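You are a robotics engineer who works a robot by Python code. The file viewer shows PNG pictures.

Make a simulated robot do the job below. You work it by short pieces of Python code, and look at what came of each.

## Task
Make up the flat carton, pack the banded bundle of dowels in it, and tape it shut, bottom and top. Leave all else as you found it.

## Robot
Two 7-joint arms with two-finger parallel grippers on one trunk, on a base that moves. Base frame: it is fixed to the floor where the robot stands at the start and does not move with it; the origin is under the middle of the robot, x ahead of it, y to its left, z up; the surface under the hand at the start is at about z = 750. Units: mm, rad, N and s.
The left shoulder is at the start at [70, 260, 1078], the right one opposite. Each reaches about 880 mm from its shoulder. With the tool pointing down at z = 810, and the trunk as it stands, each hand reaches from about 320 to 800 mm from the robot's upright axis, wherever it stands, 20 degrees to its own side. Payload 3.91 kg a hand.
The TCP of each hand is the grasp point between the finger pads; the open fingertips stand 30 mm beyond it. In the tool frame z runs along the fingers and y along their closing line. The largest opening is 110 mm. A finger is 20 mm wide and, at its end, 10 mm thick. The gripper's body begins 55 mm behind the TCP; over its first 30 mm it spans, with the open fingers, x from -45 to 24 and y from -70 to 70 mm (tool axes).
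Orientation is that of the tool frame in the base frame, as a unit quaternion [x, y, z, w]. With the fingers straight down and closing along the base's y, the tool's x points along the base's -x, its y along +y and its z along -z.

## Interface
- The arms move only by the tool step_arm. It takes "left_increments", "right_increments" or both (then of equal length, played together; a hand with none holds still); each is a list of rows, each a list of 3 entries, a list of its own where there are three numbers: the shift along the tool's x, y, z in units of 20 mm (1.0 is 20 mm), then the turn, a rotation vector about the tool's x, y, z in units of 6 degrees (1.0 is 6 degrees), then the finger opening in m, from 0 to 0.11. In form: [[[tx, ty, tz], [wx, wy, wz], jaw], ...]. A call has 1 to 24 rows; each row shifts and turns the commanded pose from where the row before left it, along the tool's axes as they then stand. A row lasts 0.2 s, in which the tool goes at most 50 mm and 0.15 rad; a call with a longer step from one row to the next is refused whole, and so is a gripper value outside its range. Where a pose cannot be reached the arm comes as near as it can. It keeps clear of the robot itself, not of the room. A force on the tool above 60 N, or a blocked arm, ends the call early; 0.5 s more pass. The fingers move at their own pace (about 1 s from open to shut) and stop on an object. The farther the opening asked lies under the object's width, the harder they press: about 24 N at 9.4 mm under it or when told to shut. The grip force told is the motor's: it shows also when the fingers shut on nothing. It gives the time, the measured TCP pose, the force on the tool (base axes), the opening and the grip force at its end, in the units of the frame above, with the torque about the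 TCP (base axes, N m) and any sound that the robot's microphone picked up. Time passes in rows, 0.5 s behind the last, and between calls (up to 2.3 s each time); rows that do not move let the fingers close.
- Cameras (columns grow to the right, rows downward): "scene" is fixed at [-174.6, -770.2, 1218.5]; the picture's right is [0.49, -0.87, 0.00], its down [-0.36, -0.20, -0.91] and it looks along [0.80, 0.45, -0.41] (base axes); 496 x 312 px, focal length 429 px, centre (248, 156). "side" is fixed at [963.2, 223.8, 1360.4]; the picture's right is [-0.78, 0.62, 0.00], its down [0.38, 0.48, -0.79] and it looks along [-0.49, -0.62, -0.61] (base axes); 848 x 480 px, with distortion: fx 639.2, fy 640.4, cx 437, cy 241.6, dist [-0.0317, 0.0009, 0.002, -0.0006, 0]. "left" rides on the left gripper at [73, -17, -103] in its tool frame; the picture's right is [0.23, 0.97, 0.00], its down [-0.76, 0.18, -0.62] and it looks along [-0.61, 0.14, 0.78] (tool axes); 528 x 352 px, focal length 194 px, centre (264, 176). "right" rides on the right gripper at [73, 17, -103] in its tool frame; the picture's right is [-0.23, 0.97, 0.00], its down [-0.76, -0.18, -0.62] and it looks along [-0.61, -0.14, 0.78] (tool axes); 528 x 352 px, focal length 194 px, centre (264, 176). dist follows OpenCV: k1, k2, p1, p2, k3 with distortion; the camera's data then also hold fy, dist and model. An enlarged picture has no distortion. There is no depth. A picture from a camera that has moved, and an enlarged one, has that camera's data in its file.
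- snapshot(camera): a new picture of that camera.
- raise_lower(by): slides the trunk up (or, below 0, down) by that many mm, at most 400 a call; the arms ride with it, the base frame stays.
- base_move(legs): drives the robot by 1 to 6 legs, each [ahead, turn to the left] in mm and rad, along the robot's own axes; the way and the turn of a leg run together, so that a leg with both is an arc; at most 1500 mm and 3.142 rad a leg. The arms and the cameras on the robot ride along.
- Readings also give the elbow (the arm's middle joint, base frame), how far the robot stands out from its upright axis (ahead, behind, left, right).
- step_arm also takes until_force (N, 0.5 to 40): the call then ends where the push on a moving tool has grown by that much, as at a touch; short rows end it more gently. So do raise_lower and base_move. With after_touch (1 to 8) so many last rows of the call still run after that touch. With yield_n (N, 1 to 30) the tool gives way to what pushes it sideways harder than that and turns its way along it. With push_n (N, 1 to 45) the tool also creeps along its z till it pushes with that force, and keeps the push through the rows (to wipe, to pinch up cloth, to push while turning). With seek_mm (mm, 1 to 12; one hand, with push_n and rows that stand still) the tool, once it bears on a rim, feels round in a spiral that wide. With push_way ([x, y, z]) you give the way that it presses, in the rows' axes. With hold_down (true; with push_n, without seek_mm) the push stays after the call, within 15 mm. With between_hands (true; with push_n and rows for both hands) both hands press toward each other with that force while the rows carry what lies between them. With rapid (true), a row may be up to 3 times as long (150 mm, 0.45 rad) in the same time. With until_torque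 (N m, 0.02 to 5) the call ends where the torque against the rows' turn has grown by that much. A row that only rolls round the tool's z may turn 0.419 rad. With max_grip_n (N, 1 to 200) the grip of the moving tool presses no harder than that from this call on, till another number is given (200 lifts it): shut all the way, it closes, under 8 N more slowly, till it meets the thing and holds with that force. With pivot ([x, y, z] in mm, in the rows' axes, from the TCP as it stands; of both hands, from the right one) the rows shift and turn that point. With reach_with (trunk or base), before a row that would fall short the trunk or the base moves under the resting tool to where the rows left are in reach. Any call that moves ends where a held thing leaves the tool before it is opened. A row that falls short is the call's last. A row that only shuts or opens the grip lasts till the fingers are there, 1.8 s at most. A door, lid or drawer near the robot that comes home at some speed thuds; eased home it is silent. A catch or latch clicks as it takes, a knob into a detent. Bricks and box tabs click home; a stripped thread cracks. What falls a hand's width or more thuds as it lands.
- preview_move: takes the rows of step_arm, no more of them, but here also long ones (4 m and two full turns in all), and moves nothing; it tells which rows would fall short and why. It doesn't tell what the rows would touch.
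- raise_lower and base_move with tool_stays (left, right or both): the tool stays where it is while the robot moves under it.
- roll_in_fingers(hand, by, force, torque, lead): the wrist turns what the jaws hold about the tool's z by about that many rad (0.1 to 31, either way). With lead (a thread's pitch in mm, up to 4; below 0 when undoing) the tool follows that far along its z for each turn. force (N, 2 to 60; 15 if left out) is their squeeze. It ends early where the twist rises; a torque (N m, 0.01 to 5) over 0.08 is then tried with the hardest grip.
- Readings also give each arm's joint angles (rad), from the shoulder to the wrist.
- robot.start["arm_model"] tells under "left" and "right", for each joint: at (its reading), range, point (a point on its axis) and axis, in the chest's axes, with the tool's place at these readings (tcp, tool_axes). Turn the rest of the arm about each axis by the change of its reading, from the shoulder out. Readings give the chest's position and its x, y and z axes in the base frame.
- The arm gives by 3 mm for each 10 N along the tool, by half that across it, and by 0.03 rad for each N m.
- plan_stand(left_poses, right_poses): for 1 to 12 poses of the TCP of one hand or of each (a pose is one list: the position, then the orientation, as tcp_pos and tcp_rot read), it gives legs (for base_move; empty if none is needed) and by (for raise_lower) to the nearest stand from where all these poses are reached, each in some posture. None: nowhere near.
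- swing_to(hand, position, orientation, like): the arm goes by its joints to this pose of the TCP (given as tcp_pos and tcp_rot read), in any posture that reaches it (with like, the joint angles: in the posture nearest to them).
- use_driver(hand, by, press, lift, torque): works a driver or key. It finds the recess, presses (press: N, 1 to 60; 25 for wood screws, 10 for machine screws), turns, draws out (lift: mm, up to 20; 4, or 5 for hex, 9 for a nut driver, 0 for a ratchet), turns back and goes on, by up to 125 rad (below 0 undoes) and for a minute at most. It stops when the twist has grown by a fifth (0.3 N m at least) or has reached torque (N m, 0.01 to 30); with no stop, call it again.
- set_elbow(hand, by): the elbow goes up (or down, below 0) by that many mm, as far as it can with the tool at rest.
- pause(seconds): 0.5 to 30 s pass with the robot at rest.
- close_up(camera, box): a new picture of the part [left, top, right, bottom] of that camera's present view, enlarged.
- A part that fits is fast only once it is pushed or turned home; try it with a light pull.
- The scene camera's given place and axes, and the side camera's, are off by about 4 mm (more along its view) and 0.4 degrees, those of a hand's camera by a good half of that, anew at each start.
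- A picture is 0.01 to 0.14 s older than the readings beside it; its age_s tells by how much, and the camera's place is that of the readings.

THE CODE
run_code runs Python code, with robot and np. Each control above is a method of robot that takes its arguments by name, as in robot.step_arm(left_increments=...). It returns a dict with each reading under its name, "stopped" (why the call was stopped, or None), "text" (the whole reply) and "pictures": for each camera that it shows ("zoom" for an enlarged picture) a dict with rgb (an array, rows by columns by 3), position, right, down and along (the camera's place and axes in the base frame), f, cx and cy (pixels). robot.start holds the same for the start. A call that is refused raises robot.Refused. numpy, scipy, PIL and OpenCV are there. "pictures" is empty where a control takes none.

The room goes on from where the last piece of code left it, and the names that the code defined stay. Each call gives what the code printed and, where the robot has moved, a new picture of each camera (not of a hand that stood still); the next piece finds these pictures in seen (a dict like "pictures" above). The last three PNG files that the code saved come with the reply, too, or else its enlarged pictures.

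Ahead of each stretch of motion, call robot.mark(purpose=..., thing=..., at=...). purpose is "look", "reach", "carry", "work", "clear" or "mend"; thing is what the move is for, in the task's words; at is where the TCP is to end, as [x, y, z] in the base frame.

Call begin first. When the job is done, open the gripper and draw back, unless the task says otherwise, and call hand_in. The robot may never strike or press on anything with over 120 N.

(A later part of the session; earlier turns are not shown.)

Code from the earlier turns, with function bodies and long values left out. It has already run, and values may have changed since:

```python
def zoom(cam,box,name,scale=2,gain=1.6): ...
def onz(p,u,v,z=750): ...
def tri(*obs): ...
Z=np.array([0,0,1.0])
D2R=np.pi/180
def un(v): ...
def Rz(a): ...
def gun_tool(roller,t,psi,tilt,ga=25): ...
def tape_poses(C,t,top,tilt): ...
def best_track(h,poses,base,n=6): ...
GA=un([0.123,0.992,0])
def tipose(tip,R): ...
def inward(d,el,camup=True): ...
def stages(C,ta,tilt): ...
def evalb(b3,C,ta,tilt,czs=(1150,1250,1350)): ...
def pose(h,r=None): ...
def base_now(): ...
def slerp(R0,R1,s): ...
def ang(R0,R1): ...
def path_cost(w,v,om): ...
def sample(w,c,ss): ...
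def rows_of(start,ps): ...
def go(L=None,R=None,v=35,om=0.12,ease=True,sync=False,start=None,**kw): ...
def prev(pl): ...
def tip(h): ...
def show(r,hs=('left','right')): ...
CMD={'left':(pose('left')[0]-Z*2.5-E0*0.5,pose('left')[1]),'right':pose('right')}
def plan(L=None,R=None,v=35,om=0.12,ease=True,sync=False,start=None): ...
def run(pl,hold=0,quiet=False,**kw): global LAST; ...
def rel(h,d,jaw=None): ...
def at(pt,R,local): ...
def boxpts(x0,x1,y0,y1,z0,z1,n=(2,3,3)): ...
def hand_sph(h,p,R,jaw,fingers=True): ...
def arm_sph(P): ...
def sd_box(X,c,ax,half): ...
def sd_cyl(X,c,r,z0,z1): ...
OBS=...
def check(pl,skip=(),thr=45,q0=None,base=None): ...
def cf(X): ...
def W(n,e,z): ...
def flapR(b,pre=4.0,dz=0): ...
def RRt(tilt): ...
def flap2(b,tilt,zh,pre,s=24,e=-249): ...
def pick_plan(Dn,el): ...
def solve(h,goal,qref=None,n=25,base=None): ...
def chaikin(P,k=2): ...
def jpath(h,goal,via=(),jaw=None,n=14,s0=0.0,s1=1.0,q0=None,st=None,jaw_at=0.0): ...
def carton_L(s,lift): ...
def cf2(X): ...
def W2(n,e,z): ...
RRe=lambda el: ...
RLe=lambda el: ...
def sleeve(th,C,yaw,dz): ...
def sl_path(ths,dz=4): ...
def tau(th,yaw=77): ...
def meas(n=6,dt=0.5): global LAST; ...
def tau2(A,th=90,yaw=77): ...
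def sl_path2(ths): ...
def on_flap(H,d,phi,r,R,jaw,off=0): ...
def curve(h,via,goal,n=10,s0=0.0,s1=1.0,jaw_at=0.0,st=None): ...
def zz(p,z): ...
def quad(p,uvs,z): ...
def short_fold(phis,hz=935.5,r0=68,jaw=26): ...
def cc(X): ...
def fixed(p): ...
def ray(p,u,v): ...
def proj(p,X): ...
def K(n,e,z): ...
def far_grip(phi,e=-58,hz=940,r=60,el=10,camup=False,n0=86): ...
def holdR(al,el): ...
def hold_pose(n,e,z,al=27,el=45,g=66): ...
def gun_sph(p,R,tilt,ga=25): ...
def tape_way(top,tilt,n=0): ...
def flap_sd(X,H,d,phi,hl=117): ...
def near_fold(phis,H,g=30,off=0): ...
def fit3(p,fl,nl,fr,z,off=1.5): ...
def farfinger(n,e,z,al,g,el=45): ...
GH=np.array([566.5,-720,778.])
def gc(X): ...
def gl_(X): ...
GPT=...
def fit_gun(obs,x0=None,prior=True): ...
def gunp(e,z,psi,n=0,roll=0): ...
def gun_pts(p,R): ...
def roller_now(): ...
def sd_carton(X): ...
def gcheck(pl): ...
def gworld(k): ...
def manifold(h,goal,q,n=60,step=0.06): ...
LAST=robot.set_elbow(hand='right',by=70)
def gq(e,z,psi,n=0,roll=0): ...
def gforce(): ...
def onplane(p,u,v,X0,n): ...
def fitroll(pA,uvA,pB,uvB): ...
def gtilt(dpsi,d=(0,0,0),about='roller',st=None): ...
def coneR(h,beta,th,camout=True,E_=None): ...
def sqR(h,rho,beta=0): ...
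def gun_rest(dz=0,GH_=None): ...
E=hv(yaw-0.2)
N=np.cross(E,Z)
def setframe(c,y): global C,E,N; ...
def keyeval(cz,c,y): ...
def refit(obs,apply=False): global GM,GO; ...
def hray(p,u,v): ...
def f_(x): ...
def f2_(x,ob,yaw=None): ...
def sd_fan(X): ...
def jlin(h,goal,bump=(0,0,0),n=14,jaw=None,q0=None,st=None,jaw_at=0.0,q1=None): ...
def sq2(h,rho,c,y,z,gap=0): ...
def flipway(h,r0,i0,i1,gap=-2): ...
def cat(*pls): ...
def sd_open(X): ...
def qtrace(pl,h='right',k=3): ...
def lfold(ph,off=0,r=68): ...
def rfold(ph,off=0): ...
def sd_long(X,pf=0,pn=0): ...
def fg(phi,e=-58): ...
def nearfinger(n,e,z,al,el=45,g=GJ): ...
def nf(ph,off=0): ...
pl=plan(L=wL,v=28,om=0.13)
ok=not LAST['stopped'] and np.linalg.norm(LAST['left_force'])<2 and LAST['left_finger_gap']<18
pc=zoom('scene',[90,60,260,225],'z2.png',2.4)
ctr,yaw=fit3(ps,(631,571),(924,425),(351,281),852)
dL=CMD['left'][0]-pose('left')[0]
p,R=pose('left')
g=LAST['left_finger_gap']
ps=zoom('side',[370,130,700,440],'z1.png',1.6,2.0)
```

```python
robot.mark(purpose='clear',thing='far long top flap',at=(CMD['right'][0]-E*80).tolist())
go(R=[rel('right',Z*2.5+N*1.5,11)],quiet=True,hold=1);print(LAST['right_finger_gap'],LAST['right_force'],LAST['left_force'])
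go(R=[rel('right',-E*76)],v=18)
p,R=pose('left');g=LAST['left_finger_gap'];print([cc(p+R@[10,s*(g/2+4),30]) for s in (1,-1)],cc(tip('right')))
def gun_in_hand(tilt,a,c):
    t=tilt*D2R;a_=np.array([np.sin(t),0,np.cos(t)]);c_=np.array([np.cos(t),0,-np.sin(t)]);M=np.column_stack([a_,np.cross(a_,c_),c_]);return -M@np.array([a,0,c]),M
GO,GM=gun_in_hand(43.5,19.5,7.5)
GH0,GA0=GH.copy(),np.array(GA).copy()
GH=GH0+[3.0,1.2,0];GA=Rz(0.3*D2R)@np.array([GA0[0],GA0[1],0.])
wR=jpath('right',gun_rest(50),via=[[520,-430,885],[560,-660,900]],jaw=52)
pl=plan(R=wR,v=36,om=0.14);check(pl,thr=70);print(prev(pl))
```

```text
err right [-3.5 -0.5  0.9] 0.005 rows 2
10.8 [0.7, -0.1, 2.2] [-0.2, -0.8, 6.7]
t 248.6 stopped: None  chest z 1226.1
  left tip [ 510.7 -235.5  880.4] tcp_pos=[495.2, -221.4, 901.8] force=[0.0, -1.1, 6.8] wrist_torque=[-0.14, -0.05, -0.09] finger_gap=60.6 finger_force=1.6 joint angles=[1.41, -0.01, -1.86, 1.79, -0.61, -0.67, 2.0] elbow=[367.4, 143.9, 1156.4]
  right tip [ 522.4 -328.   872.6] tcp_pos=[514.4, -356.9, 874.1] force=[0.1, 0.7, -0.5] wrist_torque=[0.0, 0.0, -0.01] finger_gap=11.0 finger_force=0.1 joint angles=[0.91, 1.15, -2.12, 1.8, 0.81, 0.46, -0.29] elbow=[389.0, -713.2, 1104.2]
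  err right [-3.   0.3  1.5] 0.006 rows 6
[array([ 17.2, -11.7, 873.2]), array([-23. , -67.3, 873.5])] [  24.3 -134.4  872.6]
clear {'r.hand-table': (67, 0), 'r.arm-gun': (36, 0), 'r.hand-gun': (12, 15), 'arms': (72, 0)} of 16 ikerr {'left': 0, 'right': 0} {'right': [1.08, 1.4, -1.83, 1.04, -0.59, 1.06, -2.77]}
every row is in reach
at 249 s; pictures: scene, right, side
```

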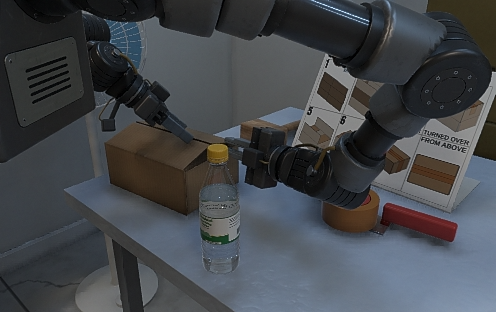

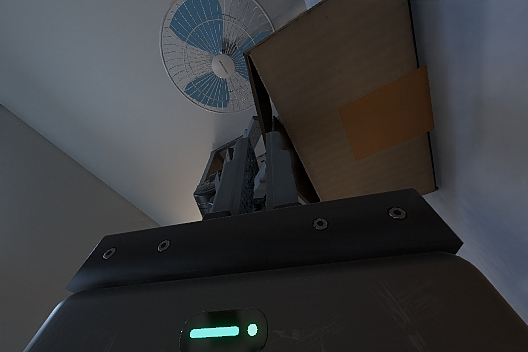

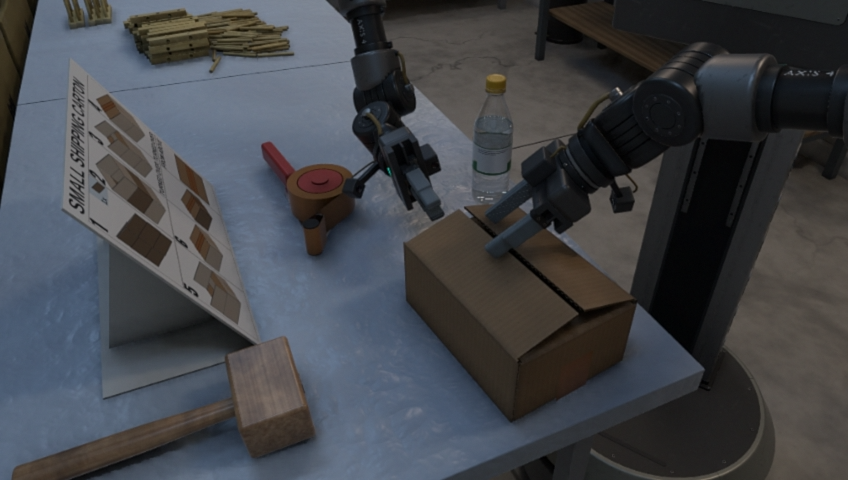

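```python
CMD['right']=pose('right')
wR=jpath('right',gun_rest(50),via=[[520,-430,890],[560,-665,905]],jaw=52)
wL=[rel('left',-Z*20*min(1,(i+1)/8),56) for i in range(len(wR))]
pl=plan(L=wL,R=wR,v=36,om=0.14,sync=True)
robot.mark(purpose='reach',thing='tape gun; left hand presses the top flaps flat',at=gun_rest()[0].tolist())
run(pl)
p,R=pose('left');g=LAST['left_finger_gap'];print([cc(p+R@[10,s*(g/2+4),30]) for s in (1,-1)])
ps=zoom('side',[370,130,700,440],'z1.png',1.6,2.0);pc=zoom('scene',[90,80,250,225],'z2.png',2.4);pr=zoom('right',[130,0,400,250],'z3.png',2.0,1.8)
o=GH;M=np.column_stack([un(GA),np.cross(un(GA),Z),Z])
for x_ in (GPT['hub'],GPT['plate'],[60,-11,15.6],[60,11,15.6],[0,-11,15.6],[0,11,15.6]):print(x_,proj(pr,o+M@x_))
```

```text
t 252.4 stopped: None  chest z 1225.4
  left tip [ 513.2 -236.1  861.8] tcp_pos=[497.5, -222.0, 883.1] force=[1.6, -2.6, 7.1] wrist_torque=[-0.1, -0.15, 0.04] finger_gap=56.5 finger_force=0.1 joint angles=[1.38, -0.01, -1.9, 1.75, -0.55, -0.68, 1.94] elbow=[370.9, 140.0, 1143.2]
  right tip [ 575.7 -679.4  813.4] tcp_pos=[573.2, -701.1, 834.0] force=[0.3, 0.5, 0.3] wrist_torque=[0.0, 0.04, 0.0] finger_gap=52.0 finger_force=0.0 joint angles=[1.2, 1.4, -2.03, 1.06, -0.43, 1.08, -2.66] elbow=[354.4, -760.0, 1180.0]
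  err left [0.4 0.8 3.1] 0.014 rows 16
  err right [ 1.4 -1.7 -1.5] 0.005 rows 16
[array([ 18.4, -13.7, 854.7]), array([-19.2, -66. , 854.8])]
[126.2 -26.2  28.2] [404.8 176. ]
[ 50.3 -41.2 -25.5] [443.8 447.8]
[60, -11, 15.6] [489.2 373.5]
[60, 11, 15.6] [556.4 358.9]
[0, -11, 15.6] [517.6 559. ]
[0, 11, 15.6] [589.2 547.2]
at 252 s; pictures: scene, right, left, side, z1.png, z2.png, z3.png
```

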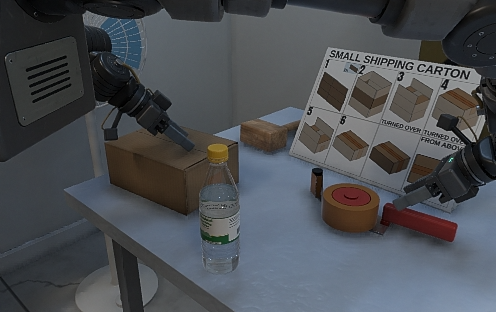

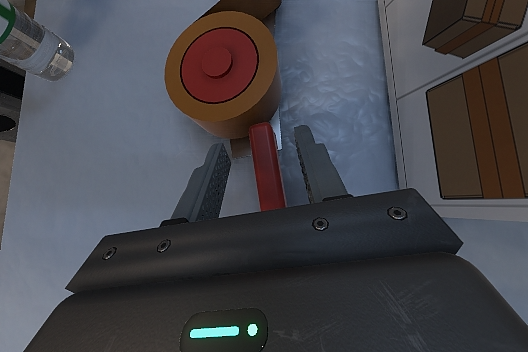

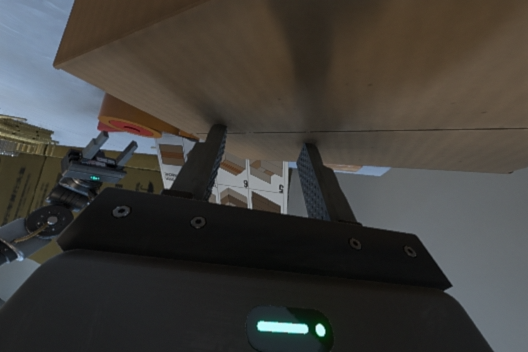

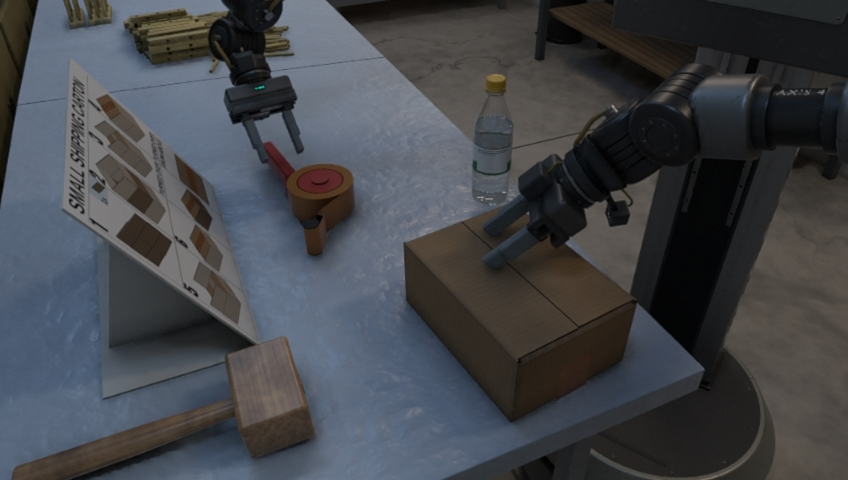

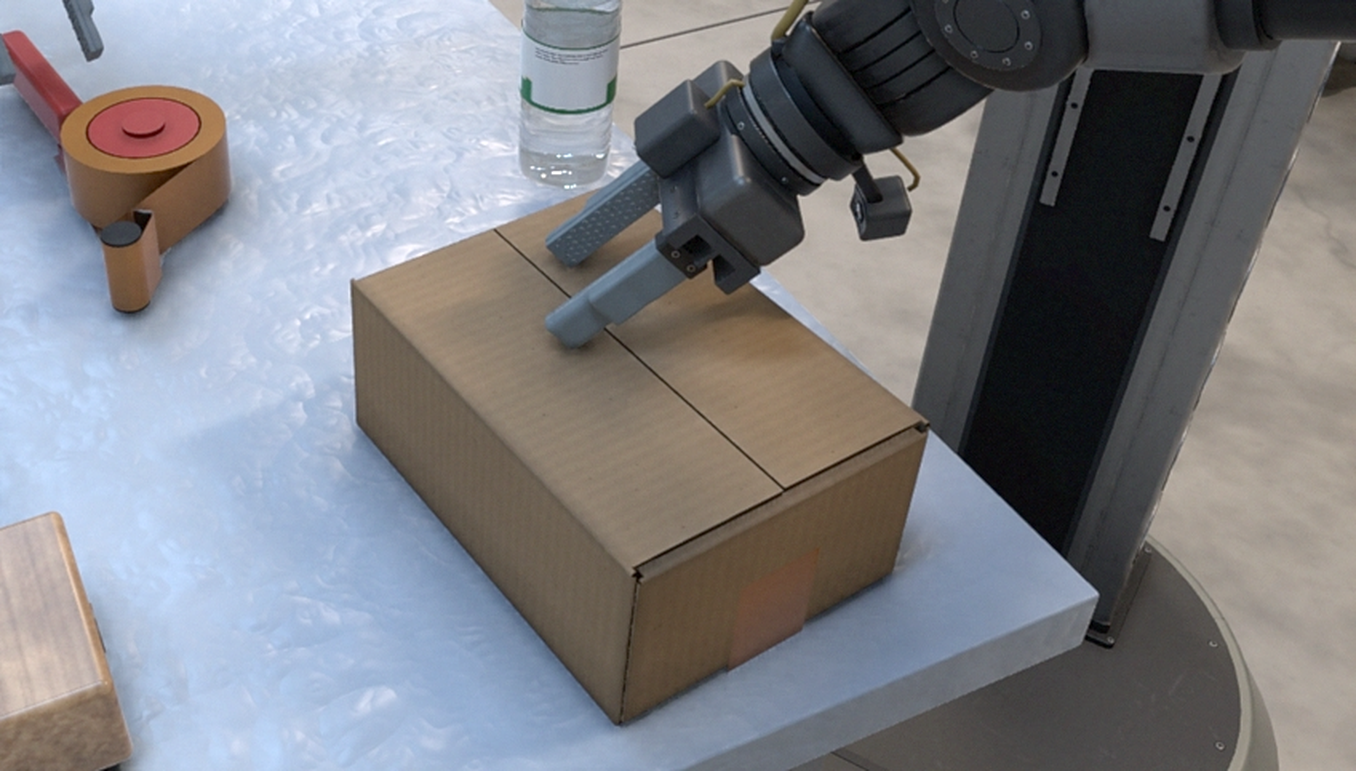

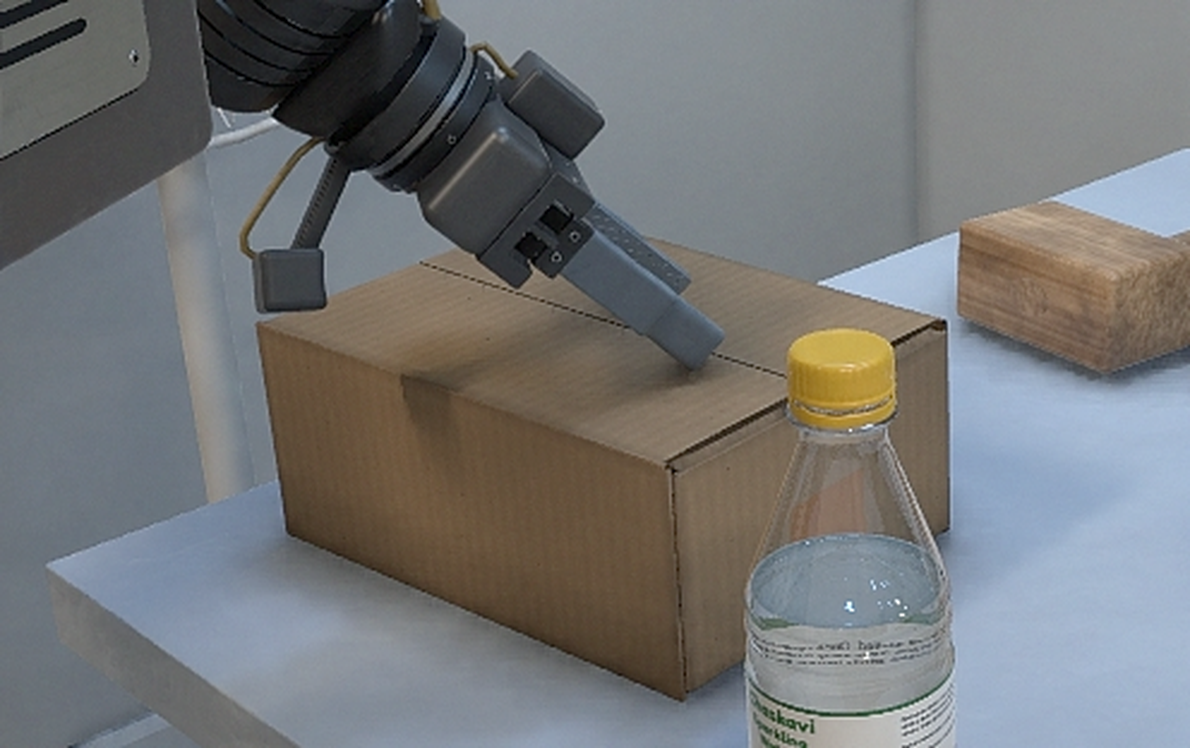

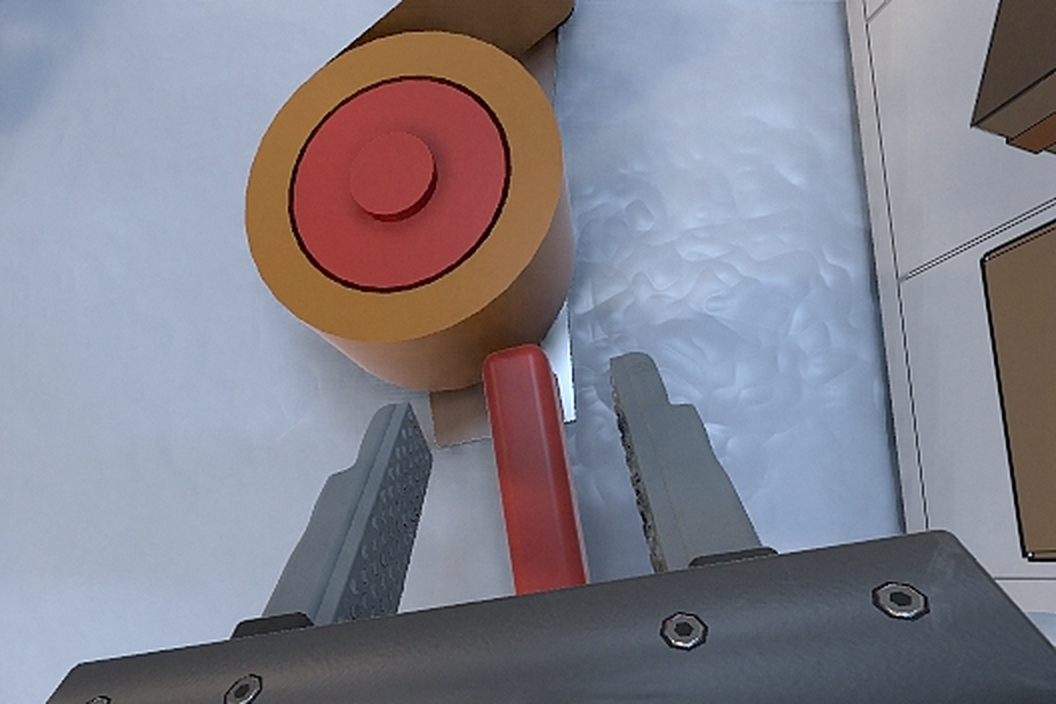

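```python
GH=GH+[-1,0,0];CMD['right']=pose('right')
go(R=[(*gun_rest(8),44),(*gun_rest(0.5),40)],v=16,quiet=True);print(LAST['right_force'],pose('right')[0]-gun_rest()[0])
if np.linalg.norm(LAST['right_force'])<4:
    go(R=[(*CMD['right'],0)],hold=1)
GP3=pose('right')
cs=[tri((ps,*a),(pc,*b)) for a,b in (((927,424),(260,324)),((353,280),(944,322)))];print([(cc(X),r) for X,r in cs])
ctr,yaw=fit3(ps,(636,570),(927,424),(353,280),852)
print('seam',cc(tri((ps,783,489),(pc,422,263))[0]),cc(onz(ps,496,229,854)))
```

```text
err right [-0.9 -0.8  0. ] 0.007 rows 5
[-0.2, 0.0, 3.2] [-0.9 -0.8  0.5]
t 255.0 stopped: None  chest z 1225.4
  left tip [ 513.2 -236.   861.8] tcp_pos=[497.5, -221.9, 883.1] force=[2.4, -2.4, 7.3] mean force=[1.87, -1.9, 7.44] wrist_torque=[-0.13, -0.14, 0.05] finger_gap=56.3 finger_force=0.1 joint angles=[1.38, -0.01, -1.9, 1.75, -0.54, -0.68, 1.94] elbow=[370.9, 140.0, 1143.2]
  right tip [ 571.7 -679.1  766. ] tcp_pos=[569.0, -700.5, 786.8] force=[0.1, -2.1, 2.9] mean force=[-0.17, -1.25, 2.72] wrist_torque=[-0.24, 0.04, 0.0] finger_gap=22.1 finger_force=23.6 joint angles=[0.94, 1.31, -1.91, 0.95, -0.21, 1.1, -2.55] elbow=[362.9, -742.9, 1142.3]
  err right [-1.8 -1.1  0.8] 0.01 rows 2
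[(array([-88.1, 120.7, 852.3]), [0.6, 0.6]), (array([  84.9, -118.9,  852.6]), [0.5, 0.5])]
centre [ 511.  -191.6    0. ] rel [-1.5  0.   0. ] yaw 84.0 theta 89.3 L 238.8 W 171.9
seam [ -0.2 117.6 853.9] [  -2.9 -115.5  854. ]
at 255 s; pictures: scene, right, side
```

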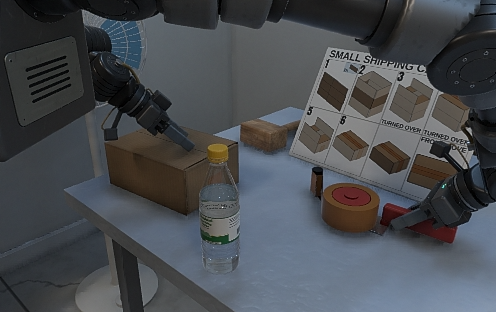

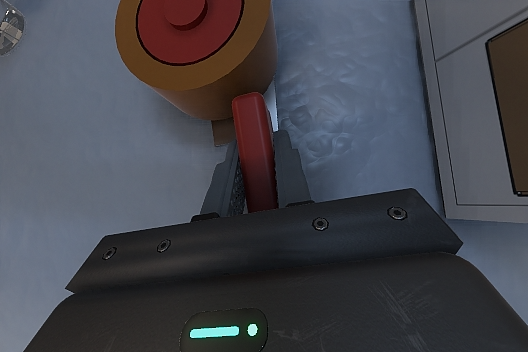

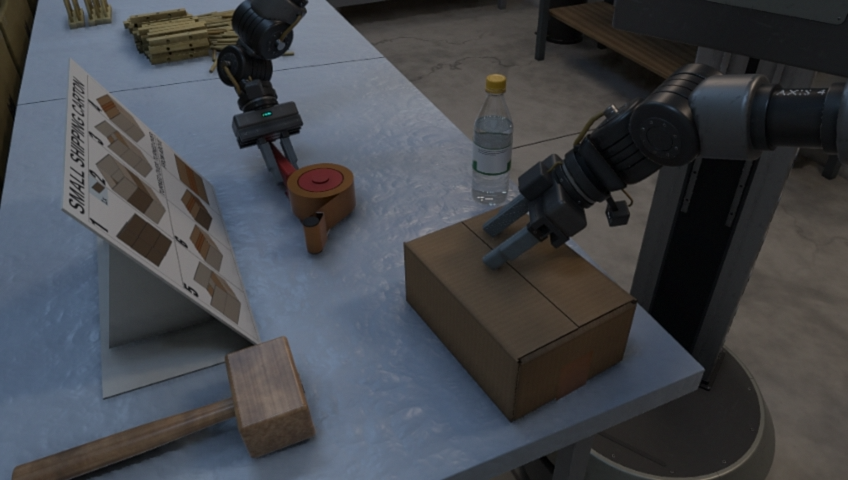

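```python
setframe([511,-191.0],83.6);TOP=854.0;OBS.pop('gun',None)
p1=zoom('scene',[280,120,496,300],'z1.png',2.4);p2=zoom('side',[220,100,440,270],'z2.png',1.5);pr=zoom('right',[130,0,330,220],'z3.png',1.6)
for k in ('hub','roller','plate'):print(k,proj(p1,gworld(k)),proj(p2,gworld(k)),proj(pr,gworld(k)))
CMD['right']=pose('right');stG=(CMD['right'][0]+Z*30,CMD['right'][1])
STROKE=[gunp(133,TOP-38,88),gunp(133,TOP,88),gunp(120,TOP+11,86),gunp(85,TOP+11,84)]
REST=[gunp(-20,TOP+11,78),gunp(-60,TOP+11,70),gunp(-105,TOP+11,55),gunp(-133,TOP,33),gunp(-133,TOP-58,33),gunp(-133,TOP-58,52)]
for via in ([[580,-640,960],[640,-390,1150]],[[560,-620,990],[610,-400,1160]],[[530,-600,1000],[590,-400,1170]]):
    wR=[stG]+jpath('right',gunp(120,TOP+50,76,n=25),via=via,s1=0.92,st=stG)+[gunp(148,TOP+25,81,n=8),gunp(152,TOP-5,85),gunp(146,TOP-38,88)]
    pl=plan(R=wR,v=40,om=0.14);print(via);check(pl,thr=70);gcheck(pl);print(prev(plan(R=wR+STROKE+REST,v=40,om=0.14)));qtrace(pl,k=4)
gcheck(plan(R=STROKE,start={'right':wR[-1]},v=10))
```

```text
hub [587.8 312. ] [599.1 333.9] [327.   15.6]
roller [448.7 211.5] [558.4 523.2] [ 497.5 -380.5]
plate [720.6 477.8] [574.1 349.2] [392.5 375.5]
[[580, -640, 960], [640, -390, 1150]]
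clear {'r.hand-table': (66, 0), 'arms': (51, 22)} of 25 ikerr {'left': 0, 'right': 3} {'right': [1.8, -0.22, -2.43, 0.77, -0.79, 1.54, 0.17]}
gun clear {'table': (21, 0), 'lefthand': (35, 17), 'carton': (11, 24)}
every row is in reach
    0 [ 569. -700.  808.] [1.07, 1.36, -1.98, 1.02, -0.29, 1.08, -2.58] 0
    4 [ 582. -634.  944.] [1.72, 1.28, -2.31, 1.06, -1.08, 1.28, -2.57] 0
    8 [ 608. -523. 1049.] [1.99, 0.99, -2.53, 1.14, -1.23, 1.5, -2.09] 0
    12 [ 622. -388. 1121.] [2.08, 0.7, -2.5, 1.2, -1.09, 1.59, -1.33] 0
    16 [ 596. -239. 1133.] [2.02, 0.39, -2.3, 1.17, -1.19, 1.49, -0.73] 0
    20 [ 555.  -93. 1117.] [1.95, 0.07, -2.16, 1.03, -1.15, 1.39, -0.19] 0
    24 [ 538.  -20. 1029.] [1.8, -0.22, -2.43, 0.77, -0.79, 1.54, 0.17] 0
[[560, -620, 990], [610, -400, 1160]]
clear {'r.hand-table': (66, 0), 'arms': (51, 22)} of 25 ikerr {'left': 0, 'right': 0} {'right': [1.8, -0.22, -2.43, 0.77, -0.79, 1.55, 0.17]}
gun clear {'table': (21, 0), 'lefthand': (24, 17), 'carton': (11, 24)}
every row is in reach
    0 [ 569. -700.  808.] [1.07, 1.36, -1.98, 1.02, -0.29, 1.08, -2.58] 0
    4 [ 564. -635.  947.] [1.7, 1.35, -2.21, 1.14, -1.15, 1.22, -2.59] 0
    8 [ 581. -529. 1059.] [2.02, 1.12, -2.38, 1.25, -1.38, 1.37, -2.13] 0
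    12 [ 597. -394. 1132.] [2.08, 0.79, -2.34, 1.29, -1.31, 1.48, -1.43] 0
    16 [ 582. -243. 1138.] [2.0, 0.46, -2.15, 1.24, -1.29, 1.39, -0.73] 0
    20 [ 555.  -94. 1118.] [1.95, 0.07, -2.16, 1.03, -1.15, 1.39, -0.2] 0
    24 [ 538.  -20. 1029.] [1.8, -0.22, -2.43, 0.77, -0.79, 1.55, 0.17] 0
[[530, -600, 1000], [590, -400, 1170]]
clear {'r.hand-table': (66, 0), 'arms': (51, 22)} of 25 ikerr {'left': 0, 'right': 0} {'right': [1.8, -0.22, -2.43, 0.77, -0.79, 1.54, 0.18]}
gun clear {'table': (21, 0), 'lefthand': (17, 17), 'carton': (11, 24)}
every row is in reach
    0 [ 569. -700.  808.] [1.07, 1.36, -1.98, 1.02, -0.3, 1.08, -2.58] 0
    4 [ 545. -628.  943.] [1.6, 1.44, -2.05, 1.25, -1.13, 1.14, -2.53] 0
    8 [ 553. -526. 1061.] [1.95, 1.27, -2.12, 1.4, -1.42, 1.23, -2.01] 0
    12 [ 578. -395. 1140.] [2.06, 0.9, -2.17, 1.4, -1.35, 1.38, -1.33] 0
    16 [ 572. -244. 1143.] [2.0, 0.51, -2.07, 1.31, -1.28, 1.34, -0.65] 0
    20 [ 555.  -95. 1118.] [1.95, 0.08, -2.16, 1.04, -1.14, 1.39, -0.18] 0
    24 [ 538.  -20. 1029.] [1.8, -0.22, -2.43, 0.77, -0.79, 1.54, 0.18] 0
gun clear {'table': (53, 0), 'carton': (-3, 5), 'lefthand': (28, 12)}
at 255 s; pictures: scene, side, z1.png, z2.png, z3.png
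```

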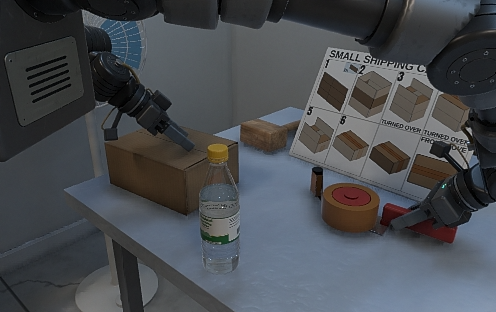

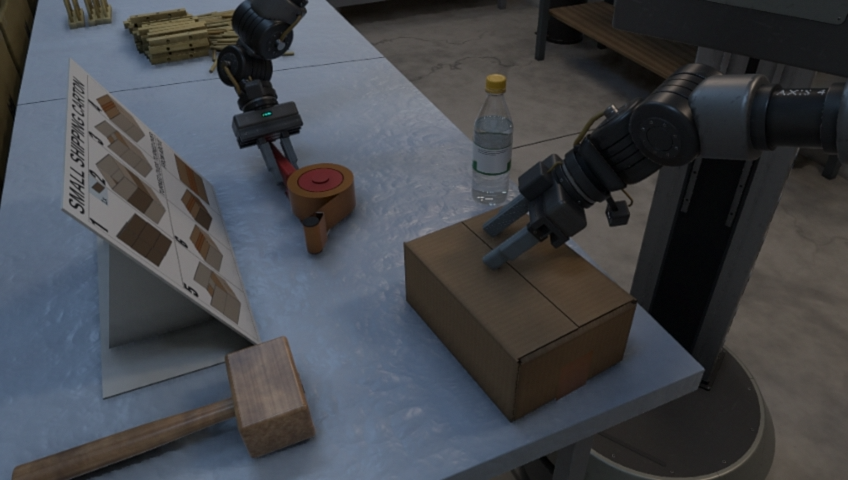

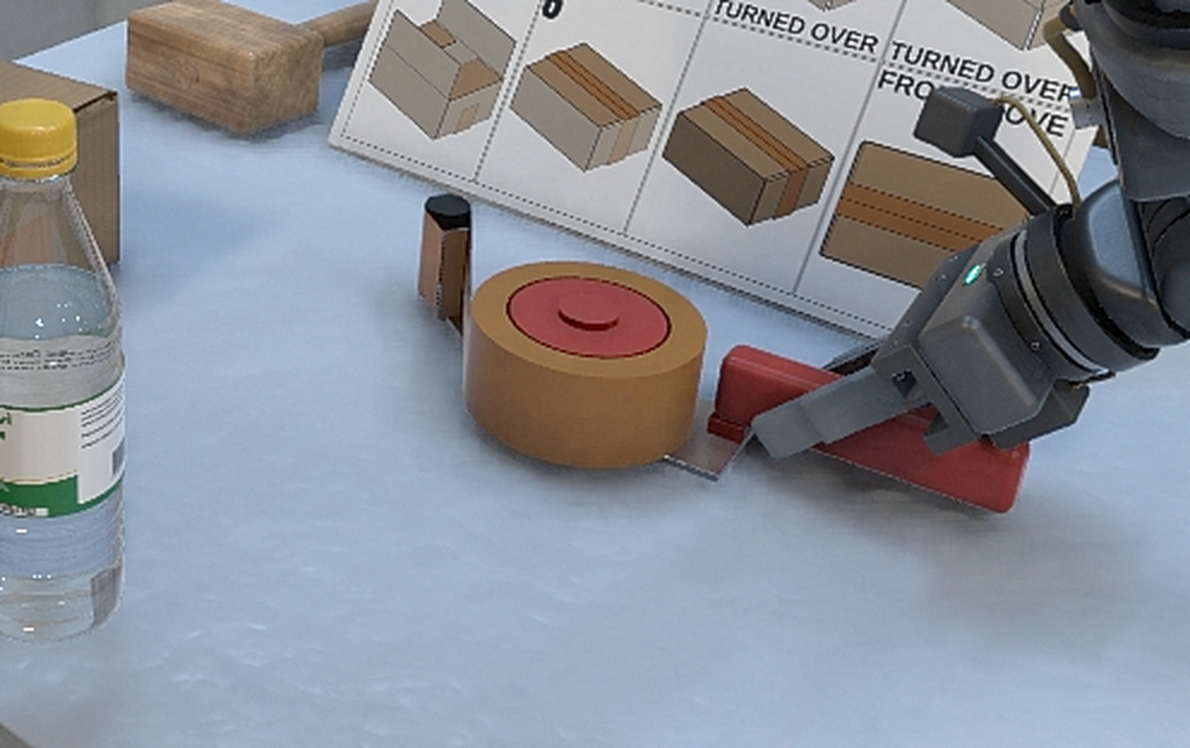

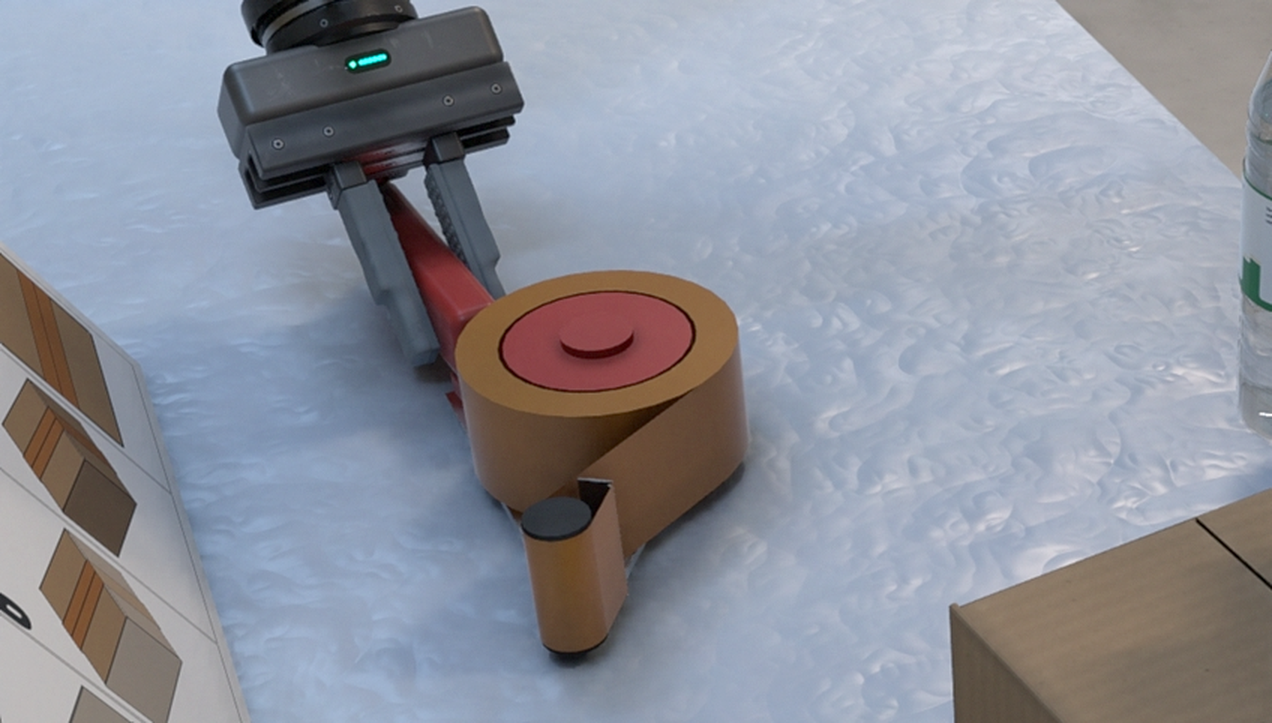

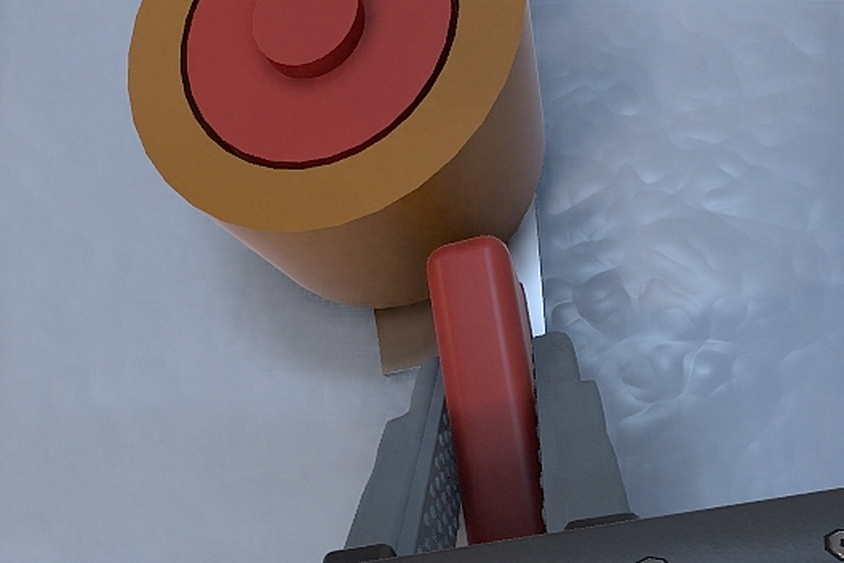

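```python
wR=[stG]+jpath('right',gunp(118,TOP+55,76,n=38),via=[[570,-630,975],[630,-390,1160]],s1=0.92,st=stG)+[gunp(147,TOP+27,81,n=14),gunp(152,TOP-5,85,n=3),gunp(147,TOP-38,88)]
pl=plan(R=wR,v=40,om=0.14);check(pl,thr=70);gcheck(pl);t=prev(pl);print(t)
if t.startswith('every'):
    robot.mark(purpose='carry',thing='tape gun to the end wall of the carton',at=wR[-1][0].tolist())
    run(pl);gforce()
    p2=zoom('side',[480,130,720,420],'z1.png',1.6,2.0);pc=zoom('scene',[70,20,200,200],'z2.png',2.4);pr=zoom('right',[130,0,330,220],'z3.png',1.6)
    for k in ('hub','roller','plate','btip'):print(k,proj(p2,gworld(k)),proj(pc,gworld(k)),proj(pr,gworld(k)))
```

```text
clear {'r.hand-table': (66, 0), 'arms': (54, 22)} of 25 ikerr {'left': 0, 'right': 0} {'right': [1.8, -0.22, -2.43, 0.77, -0.77, 1.55, 0.19]}
gun clear {'table': (21, 0), 'lefthand': (37, 17), 'carton': (12, 24)}
every row is in reach
t 261.1 stopped: None  chest z 1226.0
  left tip [ 513.1 -235.9  861.8] tcp_pos=[497.5, -221.7, 883.1] force=[1.6, -1.9, 7.5] wrist_torque=[-0.09, -0.17, 0.0] finger_gap=56.4 finger_force=0.1 joint angles=[1.38, -0.01, -1.9, 1.76, -0.55, -0.67, 1.94] elbow=[368.5, 141.5, 1145.3]
  right tip [ 517.5  -18.1 1011.1] tcp_pos=[537.9, -21.3, 1032.8] force=[0.1, 0.2, -5.1] wrist_torque=[-0.13, 0.02, 0.0] finger_gap=22.1 finger_force=23.9 joint angles=[1.81, -0.22, -2.41, 0.78, -0.85, 1.54, 0.12] elbow=[477.3, -230.2, 1289.3]
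  err right [ 0.1 -2.1  4.2] 0.013 rows 25
roller [  0.4 147.6 819.9] 87.3 F(n,e,z) [ 0.1  0.2 -0.8] T [-0.06, 0.06, 0.0] gap 22.1 | left F [ 1.8 -1.7  7.5] [  7.1 -44.4 861.8]
hub [754.6 552.5] [493.6 301.6] [325.   25.7]
roller [609.9 651.2] [574.5 491.2] [ 494.7 -365.9]
plate [938.3 349.3] [385.4 185.9] [390.2 380.3]
btip [659.1 671.8] [542.6 463.7] [ 409.9 -292.3]
at 261 s; pictures: scene, right, side, z1.png, z2.png, z3.png
```

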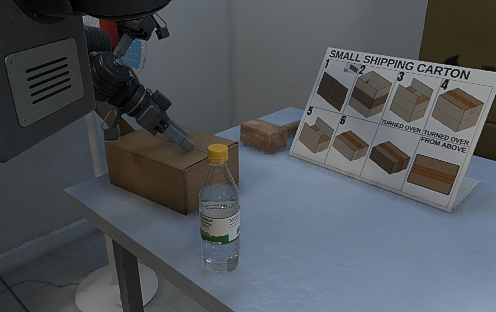

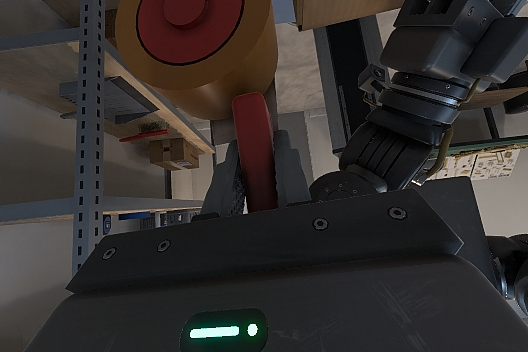

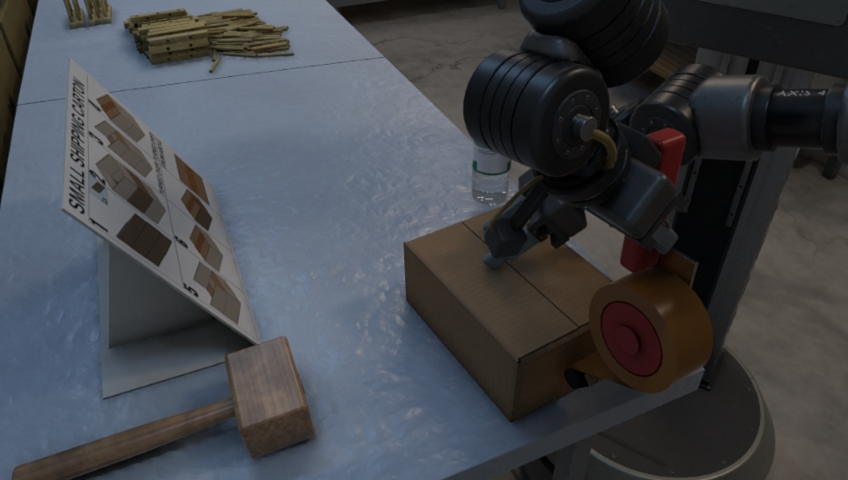

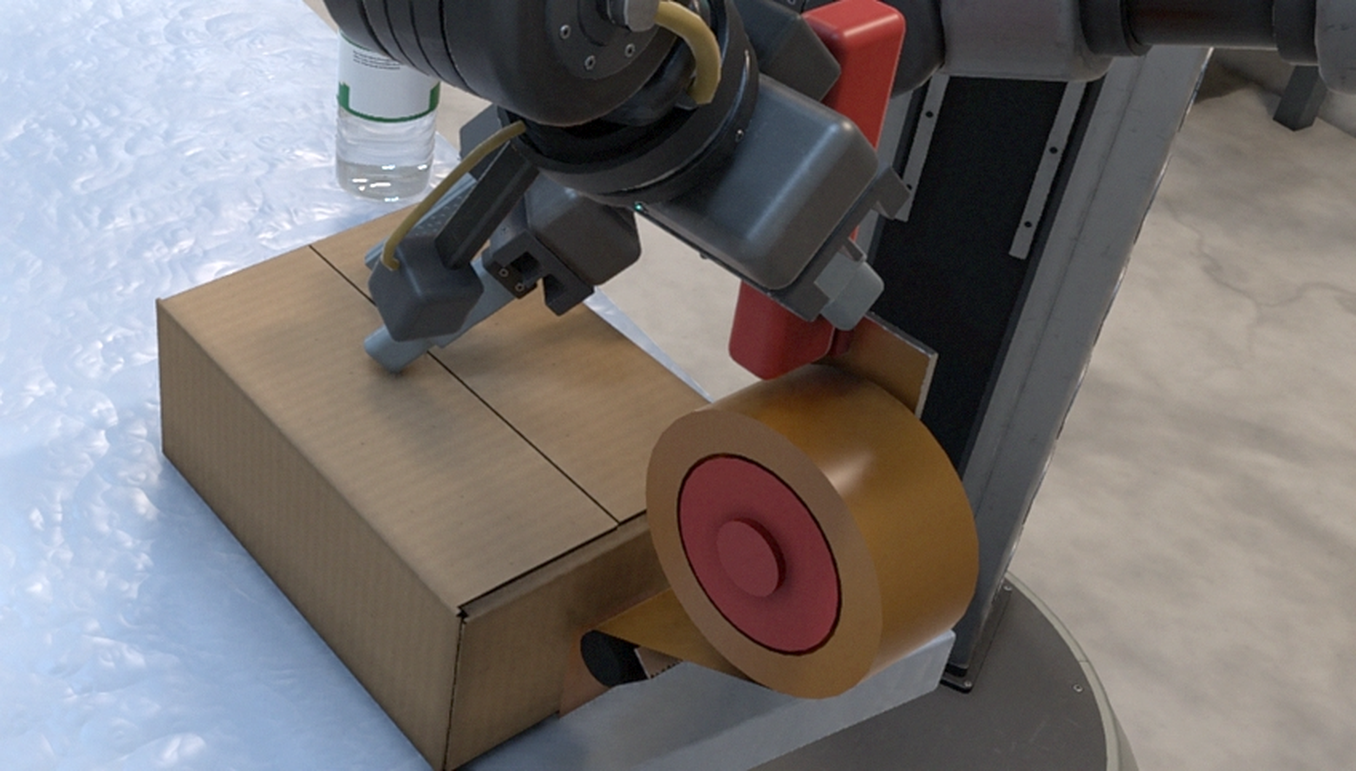

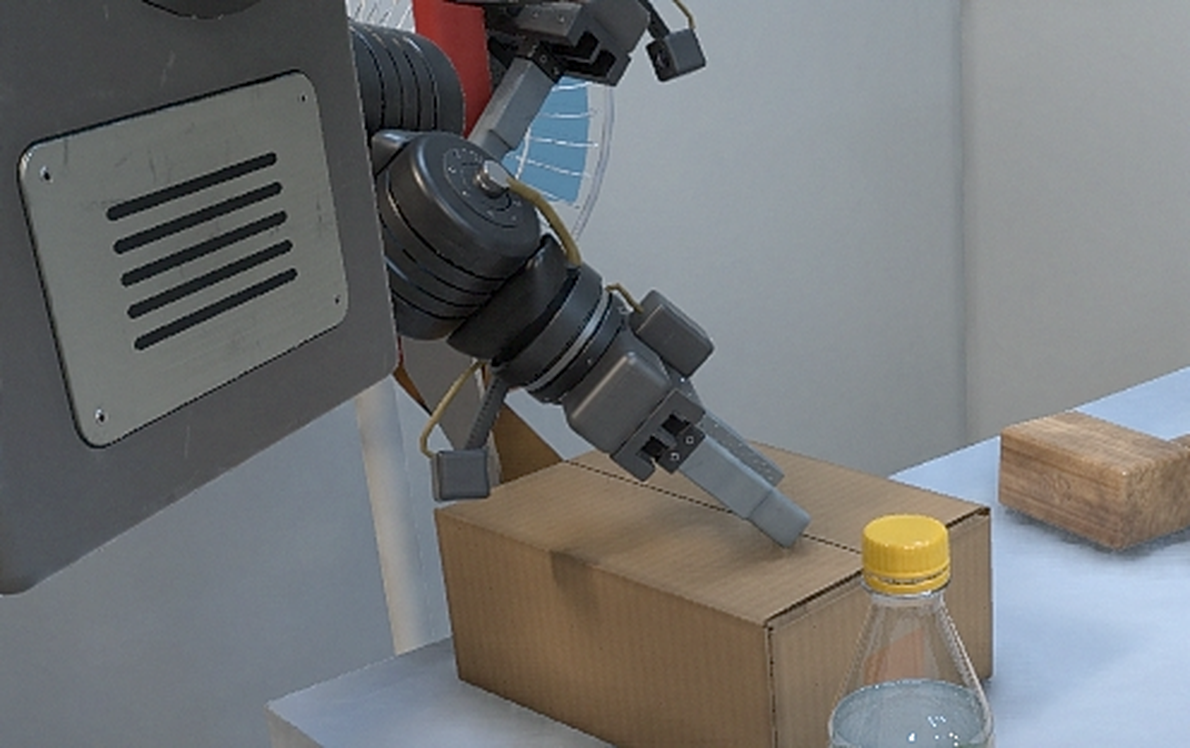

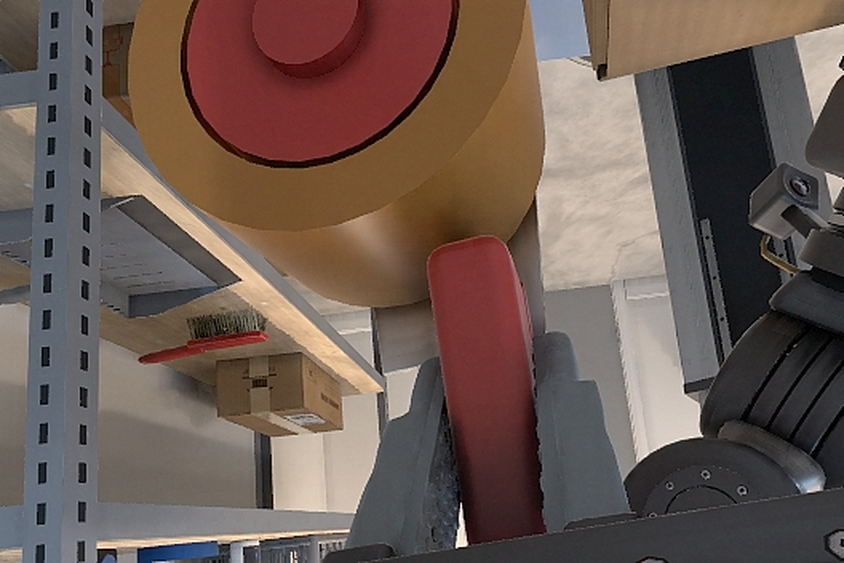

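```python
CMD['right']=pose('right');OFF=[-1,0,0]
robot.mark(purpose='work',thing='tape onto the first end wall, over the top seam',at=gq(85,TOP+9,84)[0].tolist())
go(R=[gq(137,817,88),gq(129,817,88)],v=5);gforce()
p2=zoom('side',[480,130,720,420],'z1.png',1.6,2.0)
```

```text
t 262.5 stopped: None  chest z 1226.0
  left tip [ 513.1 -235.9  861.8] tcp_pos=[497.4, -221.7, 883.1] force=[0.8, -1.6, 7.9] wrist_torque=[-0.11, -0.15, -0.02] finger_gap=56.4 finger_force=0.0 joint angles=[1.38, -0.01, -1.9, 1.76, -0.55, -0.67, 1.94] elbow=[368.5, 141.5, 1145.3]
  right tip [ 515.1  -29.8 1008. ] tcp_pos=[535.6, -33.1, 1029.7] force=[0.7, 2.6, -4.2] wrist_torque=[0.42, -0.1, 0.0] finger_gap=22.1 finger_force=23.9 joint angles=[1.82, -0.17, -2.38, 0.84, -0.88, 1.48, 0.09] elbow=[484.1, -239.7, 1292.6]
  err right [0.8 3.9 0.1] 0.014 rows 5
roller [ -1.2 135.9 816.8] 87.2 F(n,e,z) [0.4 2.7 0. ] T [0.5, 0.0, 0.0] gap 22.1 | left F [ 1.  -1.5  7.9] [  7.  -44.4 861.8]
at 262 s; pictures: scene, right, side, z1.png
```

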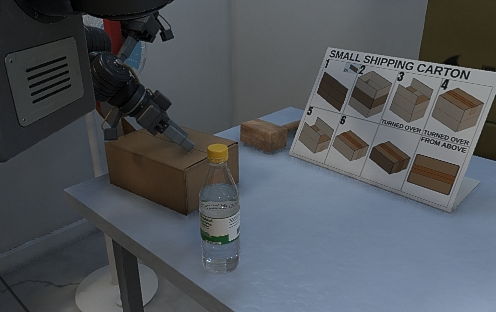

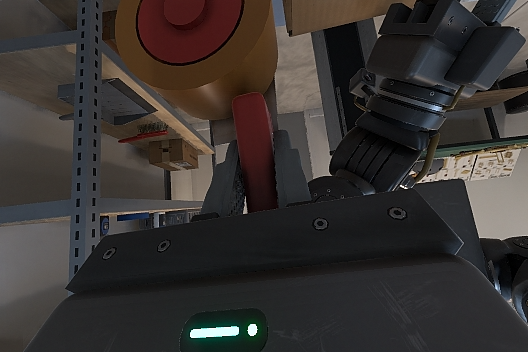

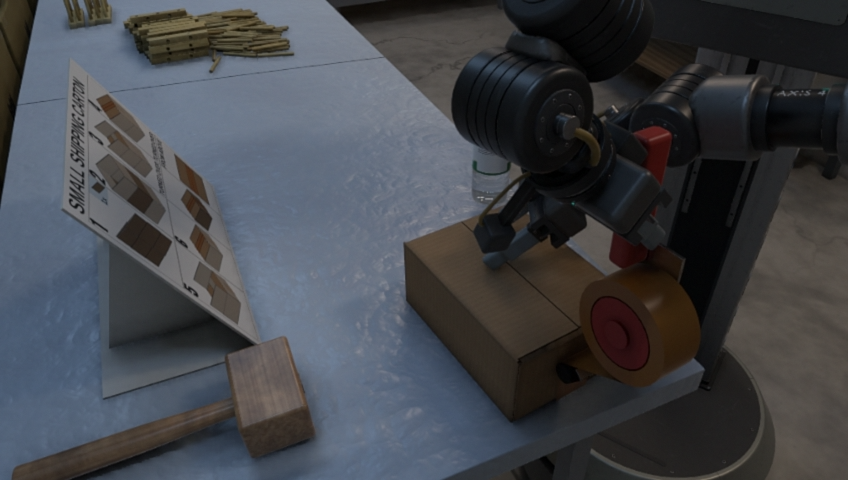

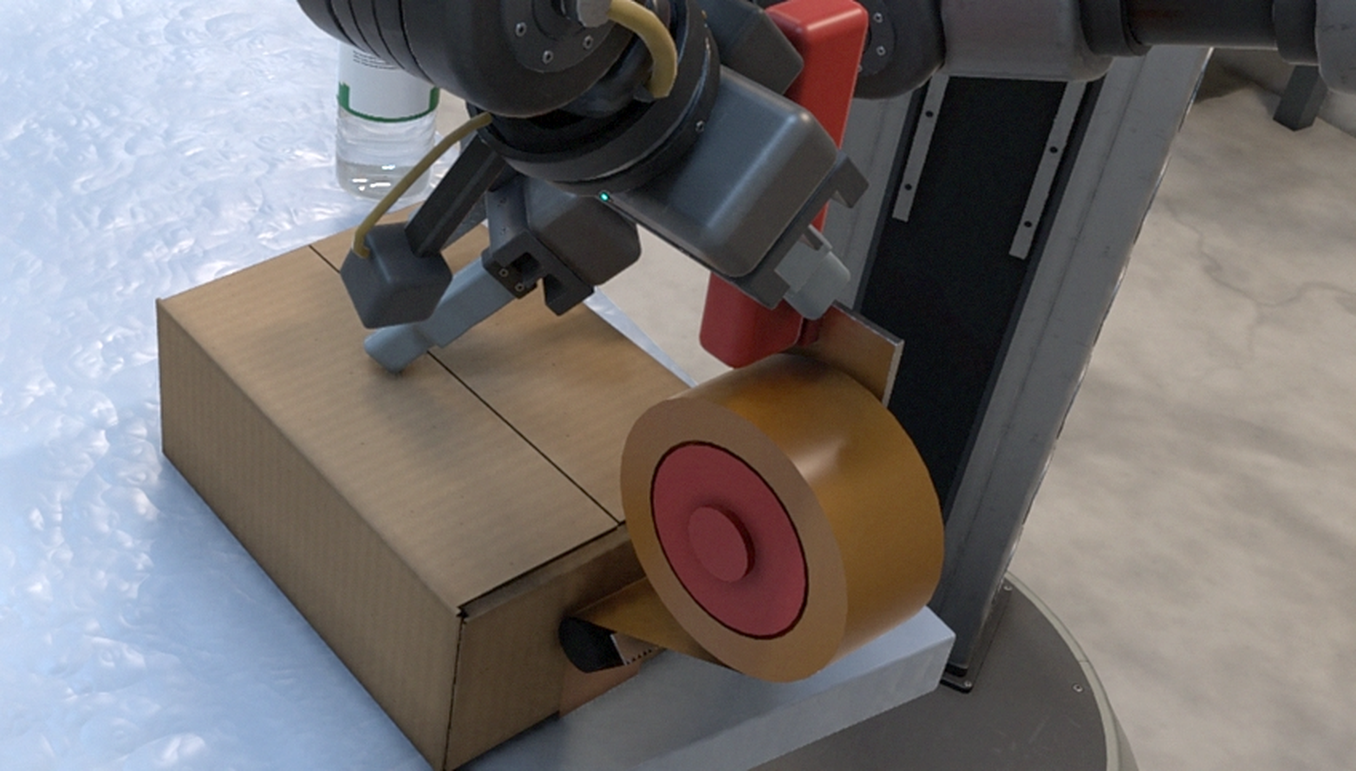

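```python
go(R=[gq(126,818,88),gq(126,847,88)],v=7);gforce()
p2=zoom('side',[500,280,660,410],'z1.png',1.4,2.2)
```

```text
t 264.0 stopped: None  chest z 1226.0
  left tip [ 513.1 -235.9  861.8] tcp_pos=[497.4, -221.7, 883.1] force=[0.3, -3.4, 9.0] wrist_torque=[-0.1, -0.17, -0.05] finger_gap=56.4 finger_force=0.1 joint angles=[1.38, -0.01, -1.9, 1.76, -0.55, -0.67, 1.94] elbow=[368.5, 141.5, 1145.3]
  right tip [ 515.8  -32.8 1038.9] tcp_pos=[536.2, -36.3, 1060.6] force=[0.6, 4.0, -4.3] wrist_torque=[0.61, -0.08, 0.02] finger_gap=22.1 finger_force=23.8 joint angles=[1.87, -0.15, -2.36, 0.88, -0.9, 1.5, 0.09] elbow=[481.8, -248.5, 1311.6]
  err right [1.7 3.7 1. ] 0.023 rows 6
roller [  0.6 134.7 847.5] 86.7 F(n,e,z) [ 0.2  4.  -0. ] T [0.69, 0.04, 0.02] gap 22.1 | left F [ 0.7 -3.3  9. ] [  7.  -44.4 861.8]
at 264 s; pictures: scene, right, side, z1.png
```

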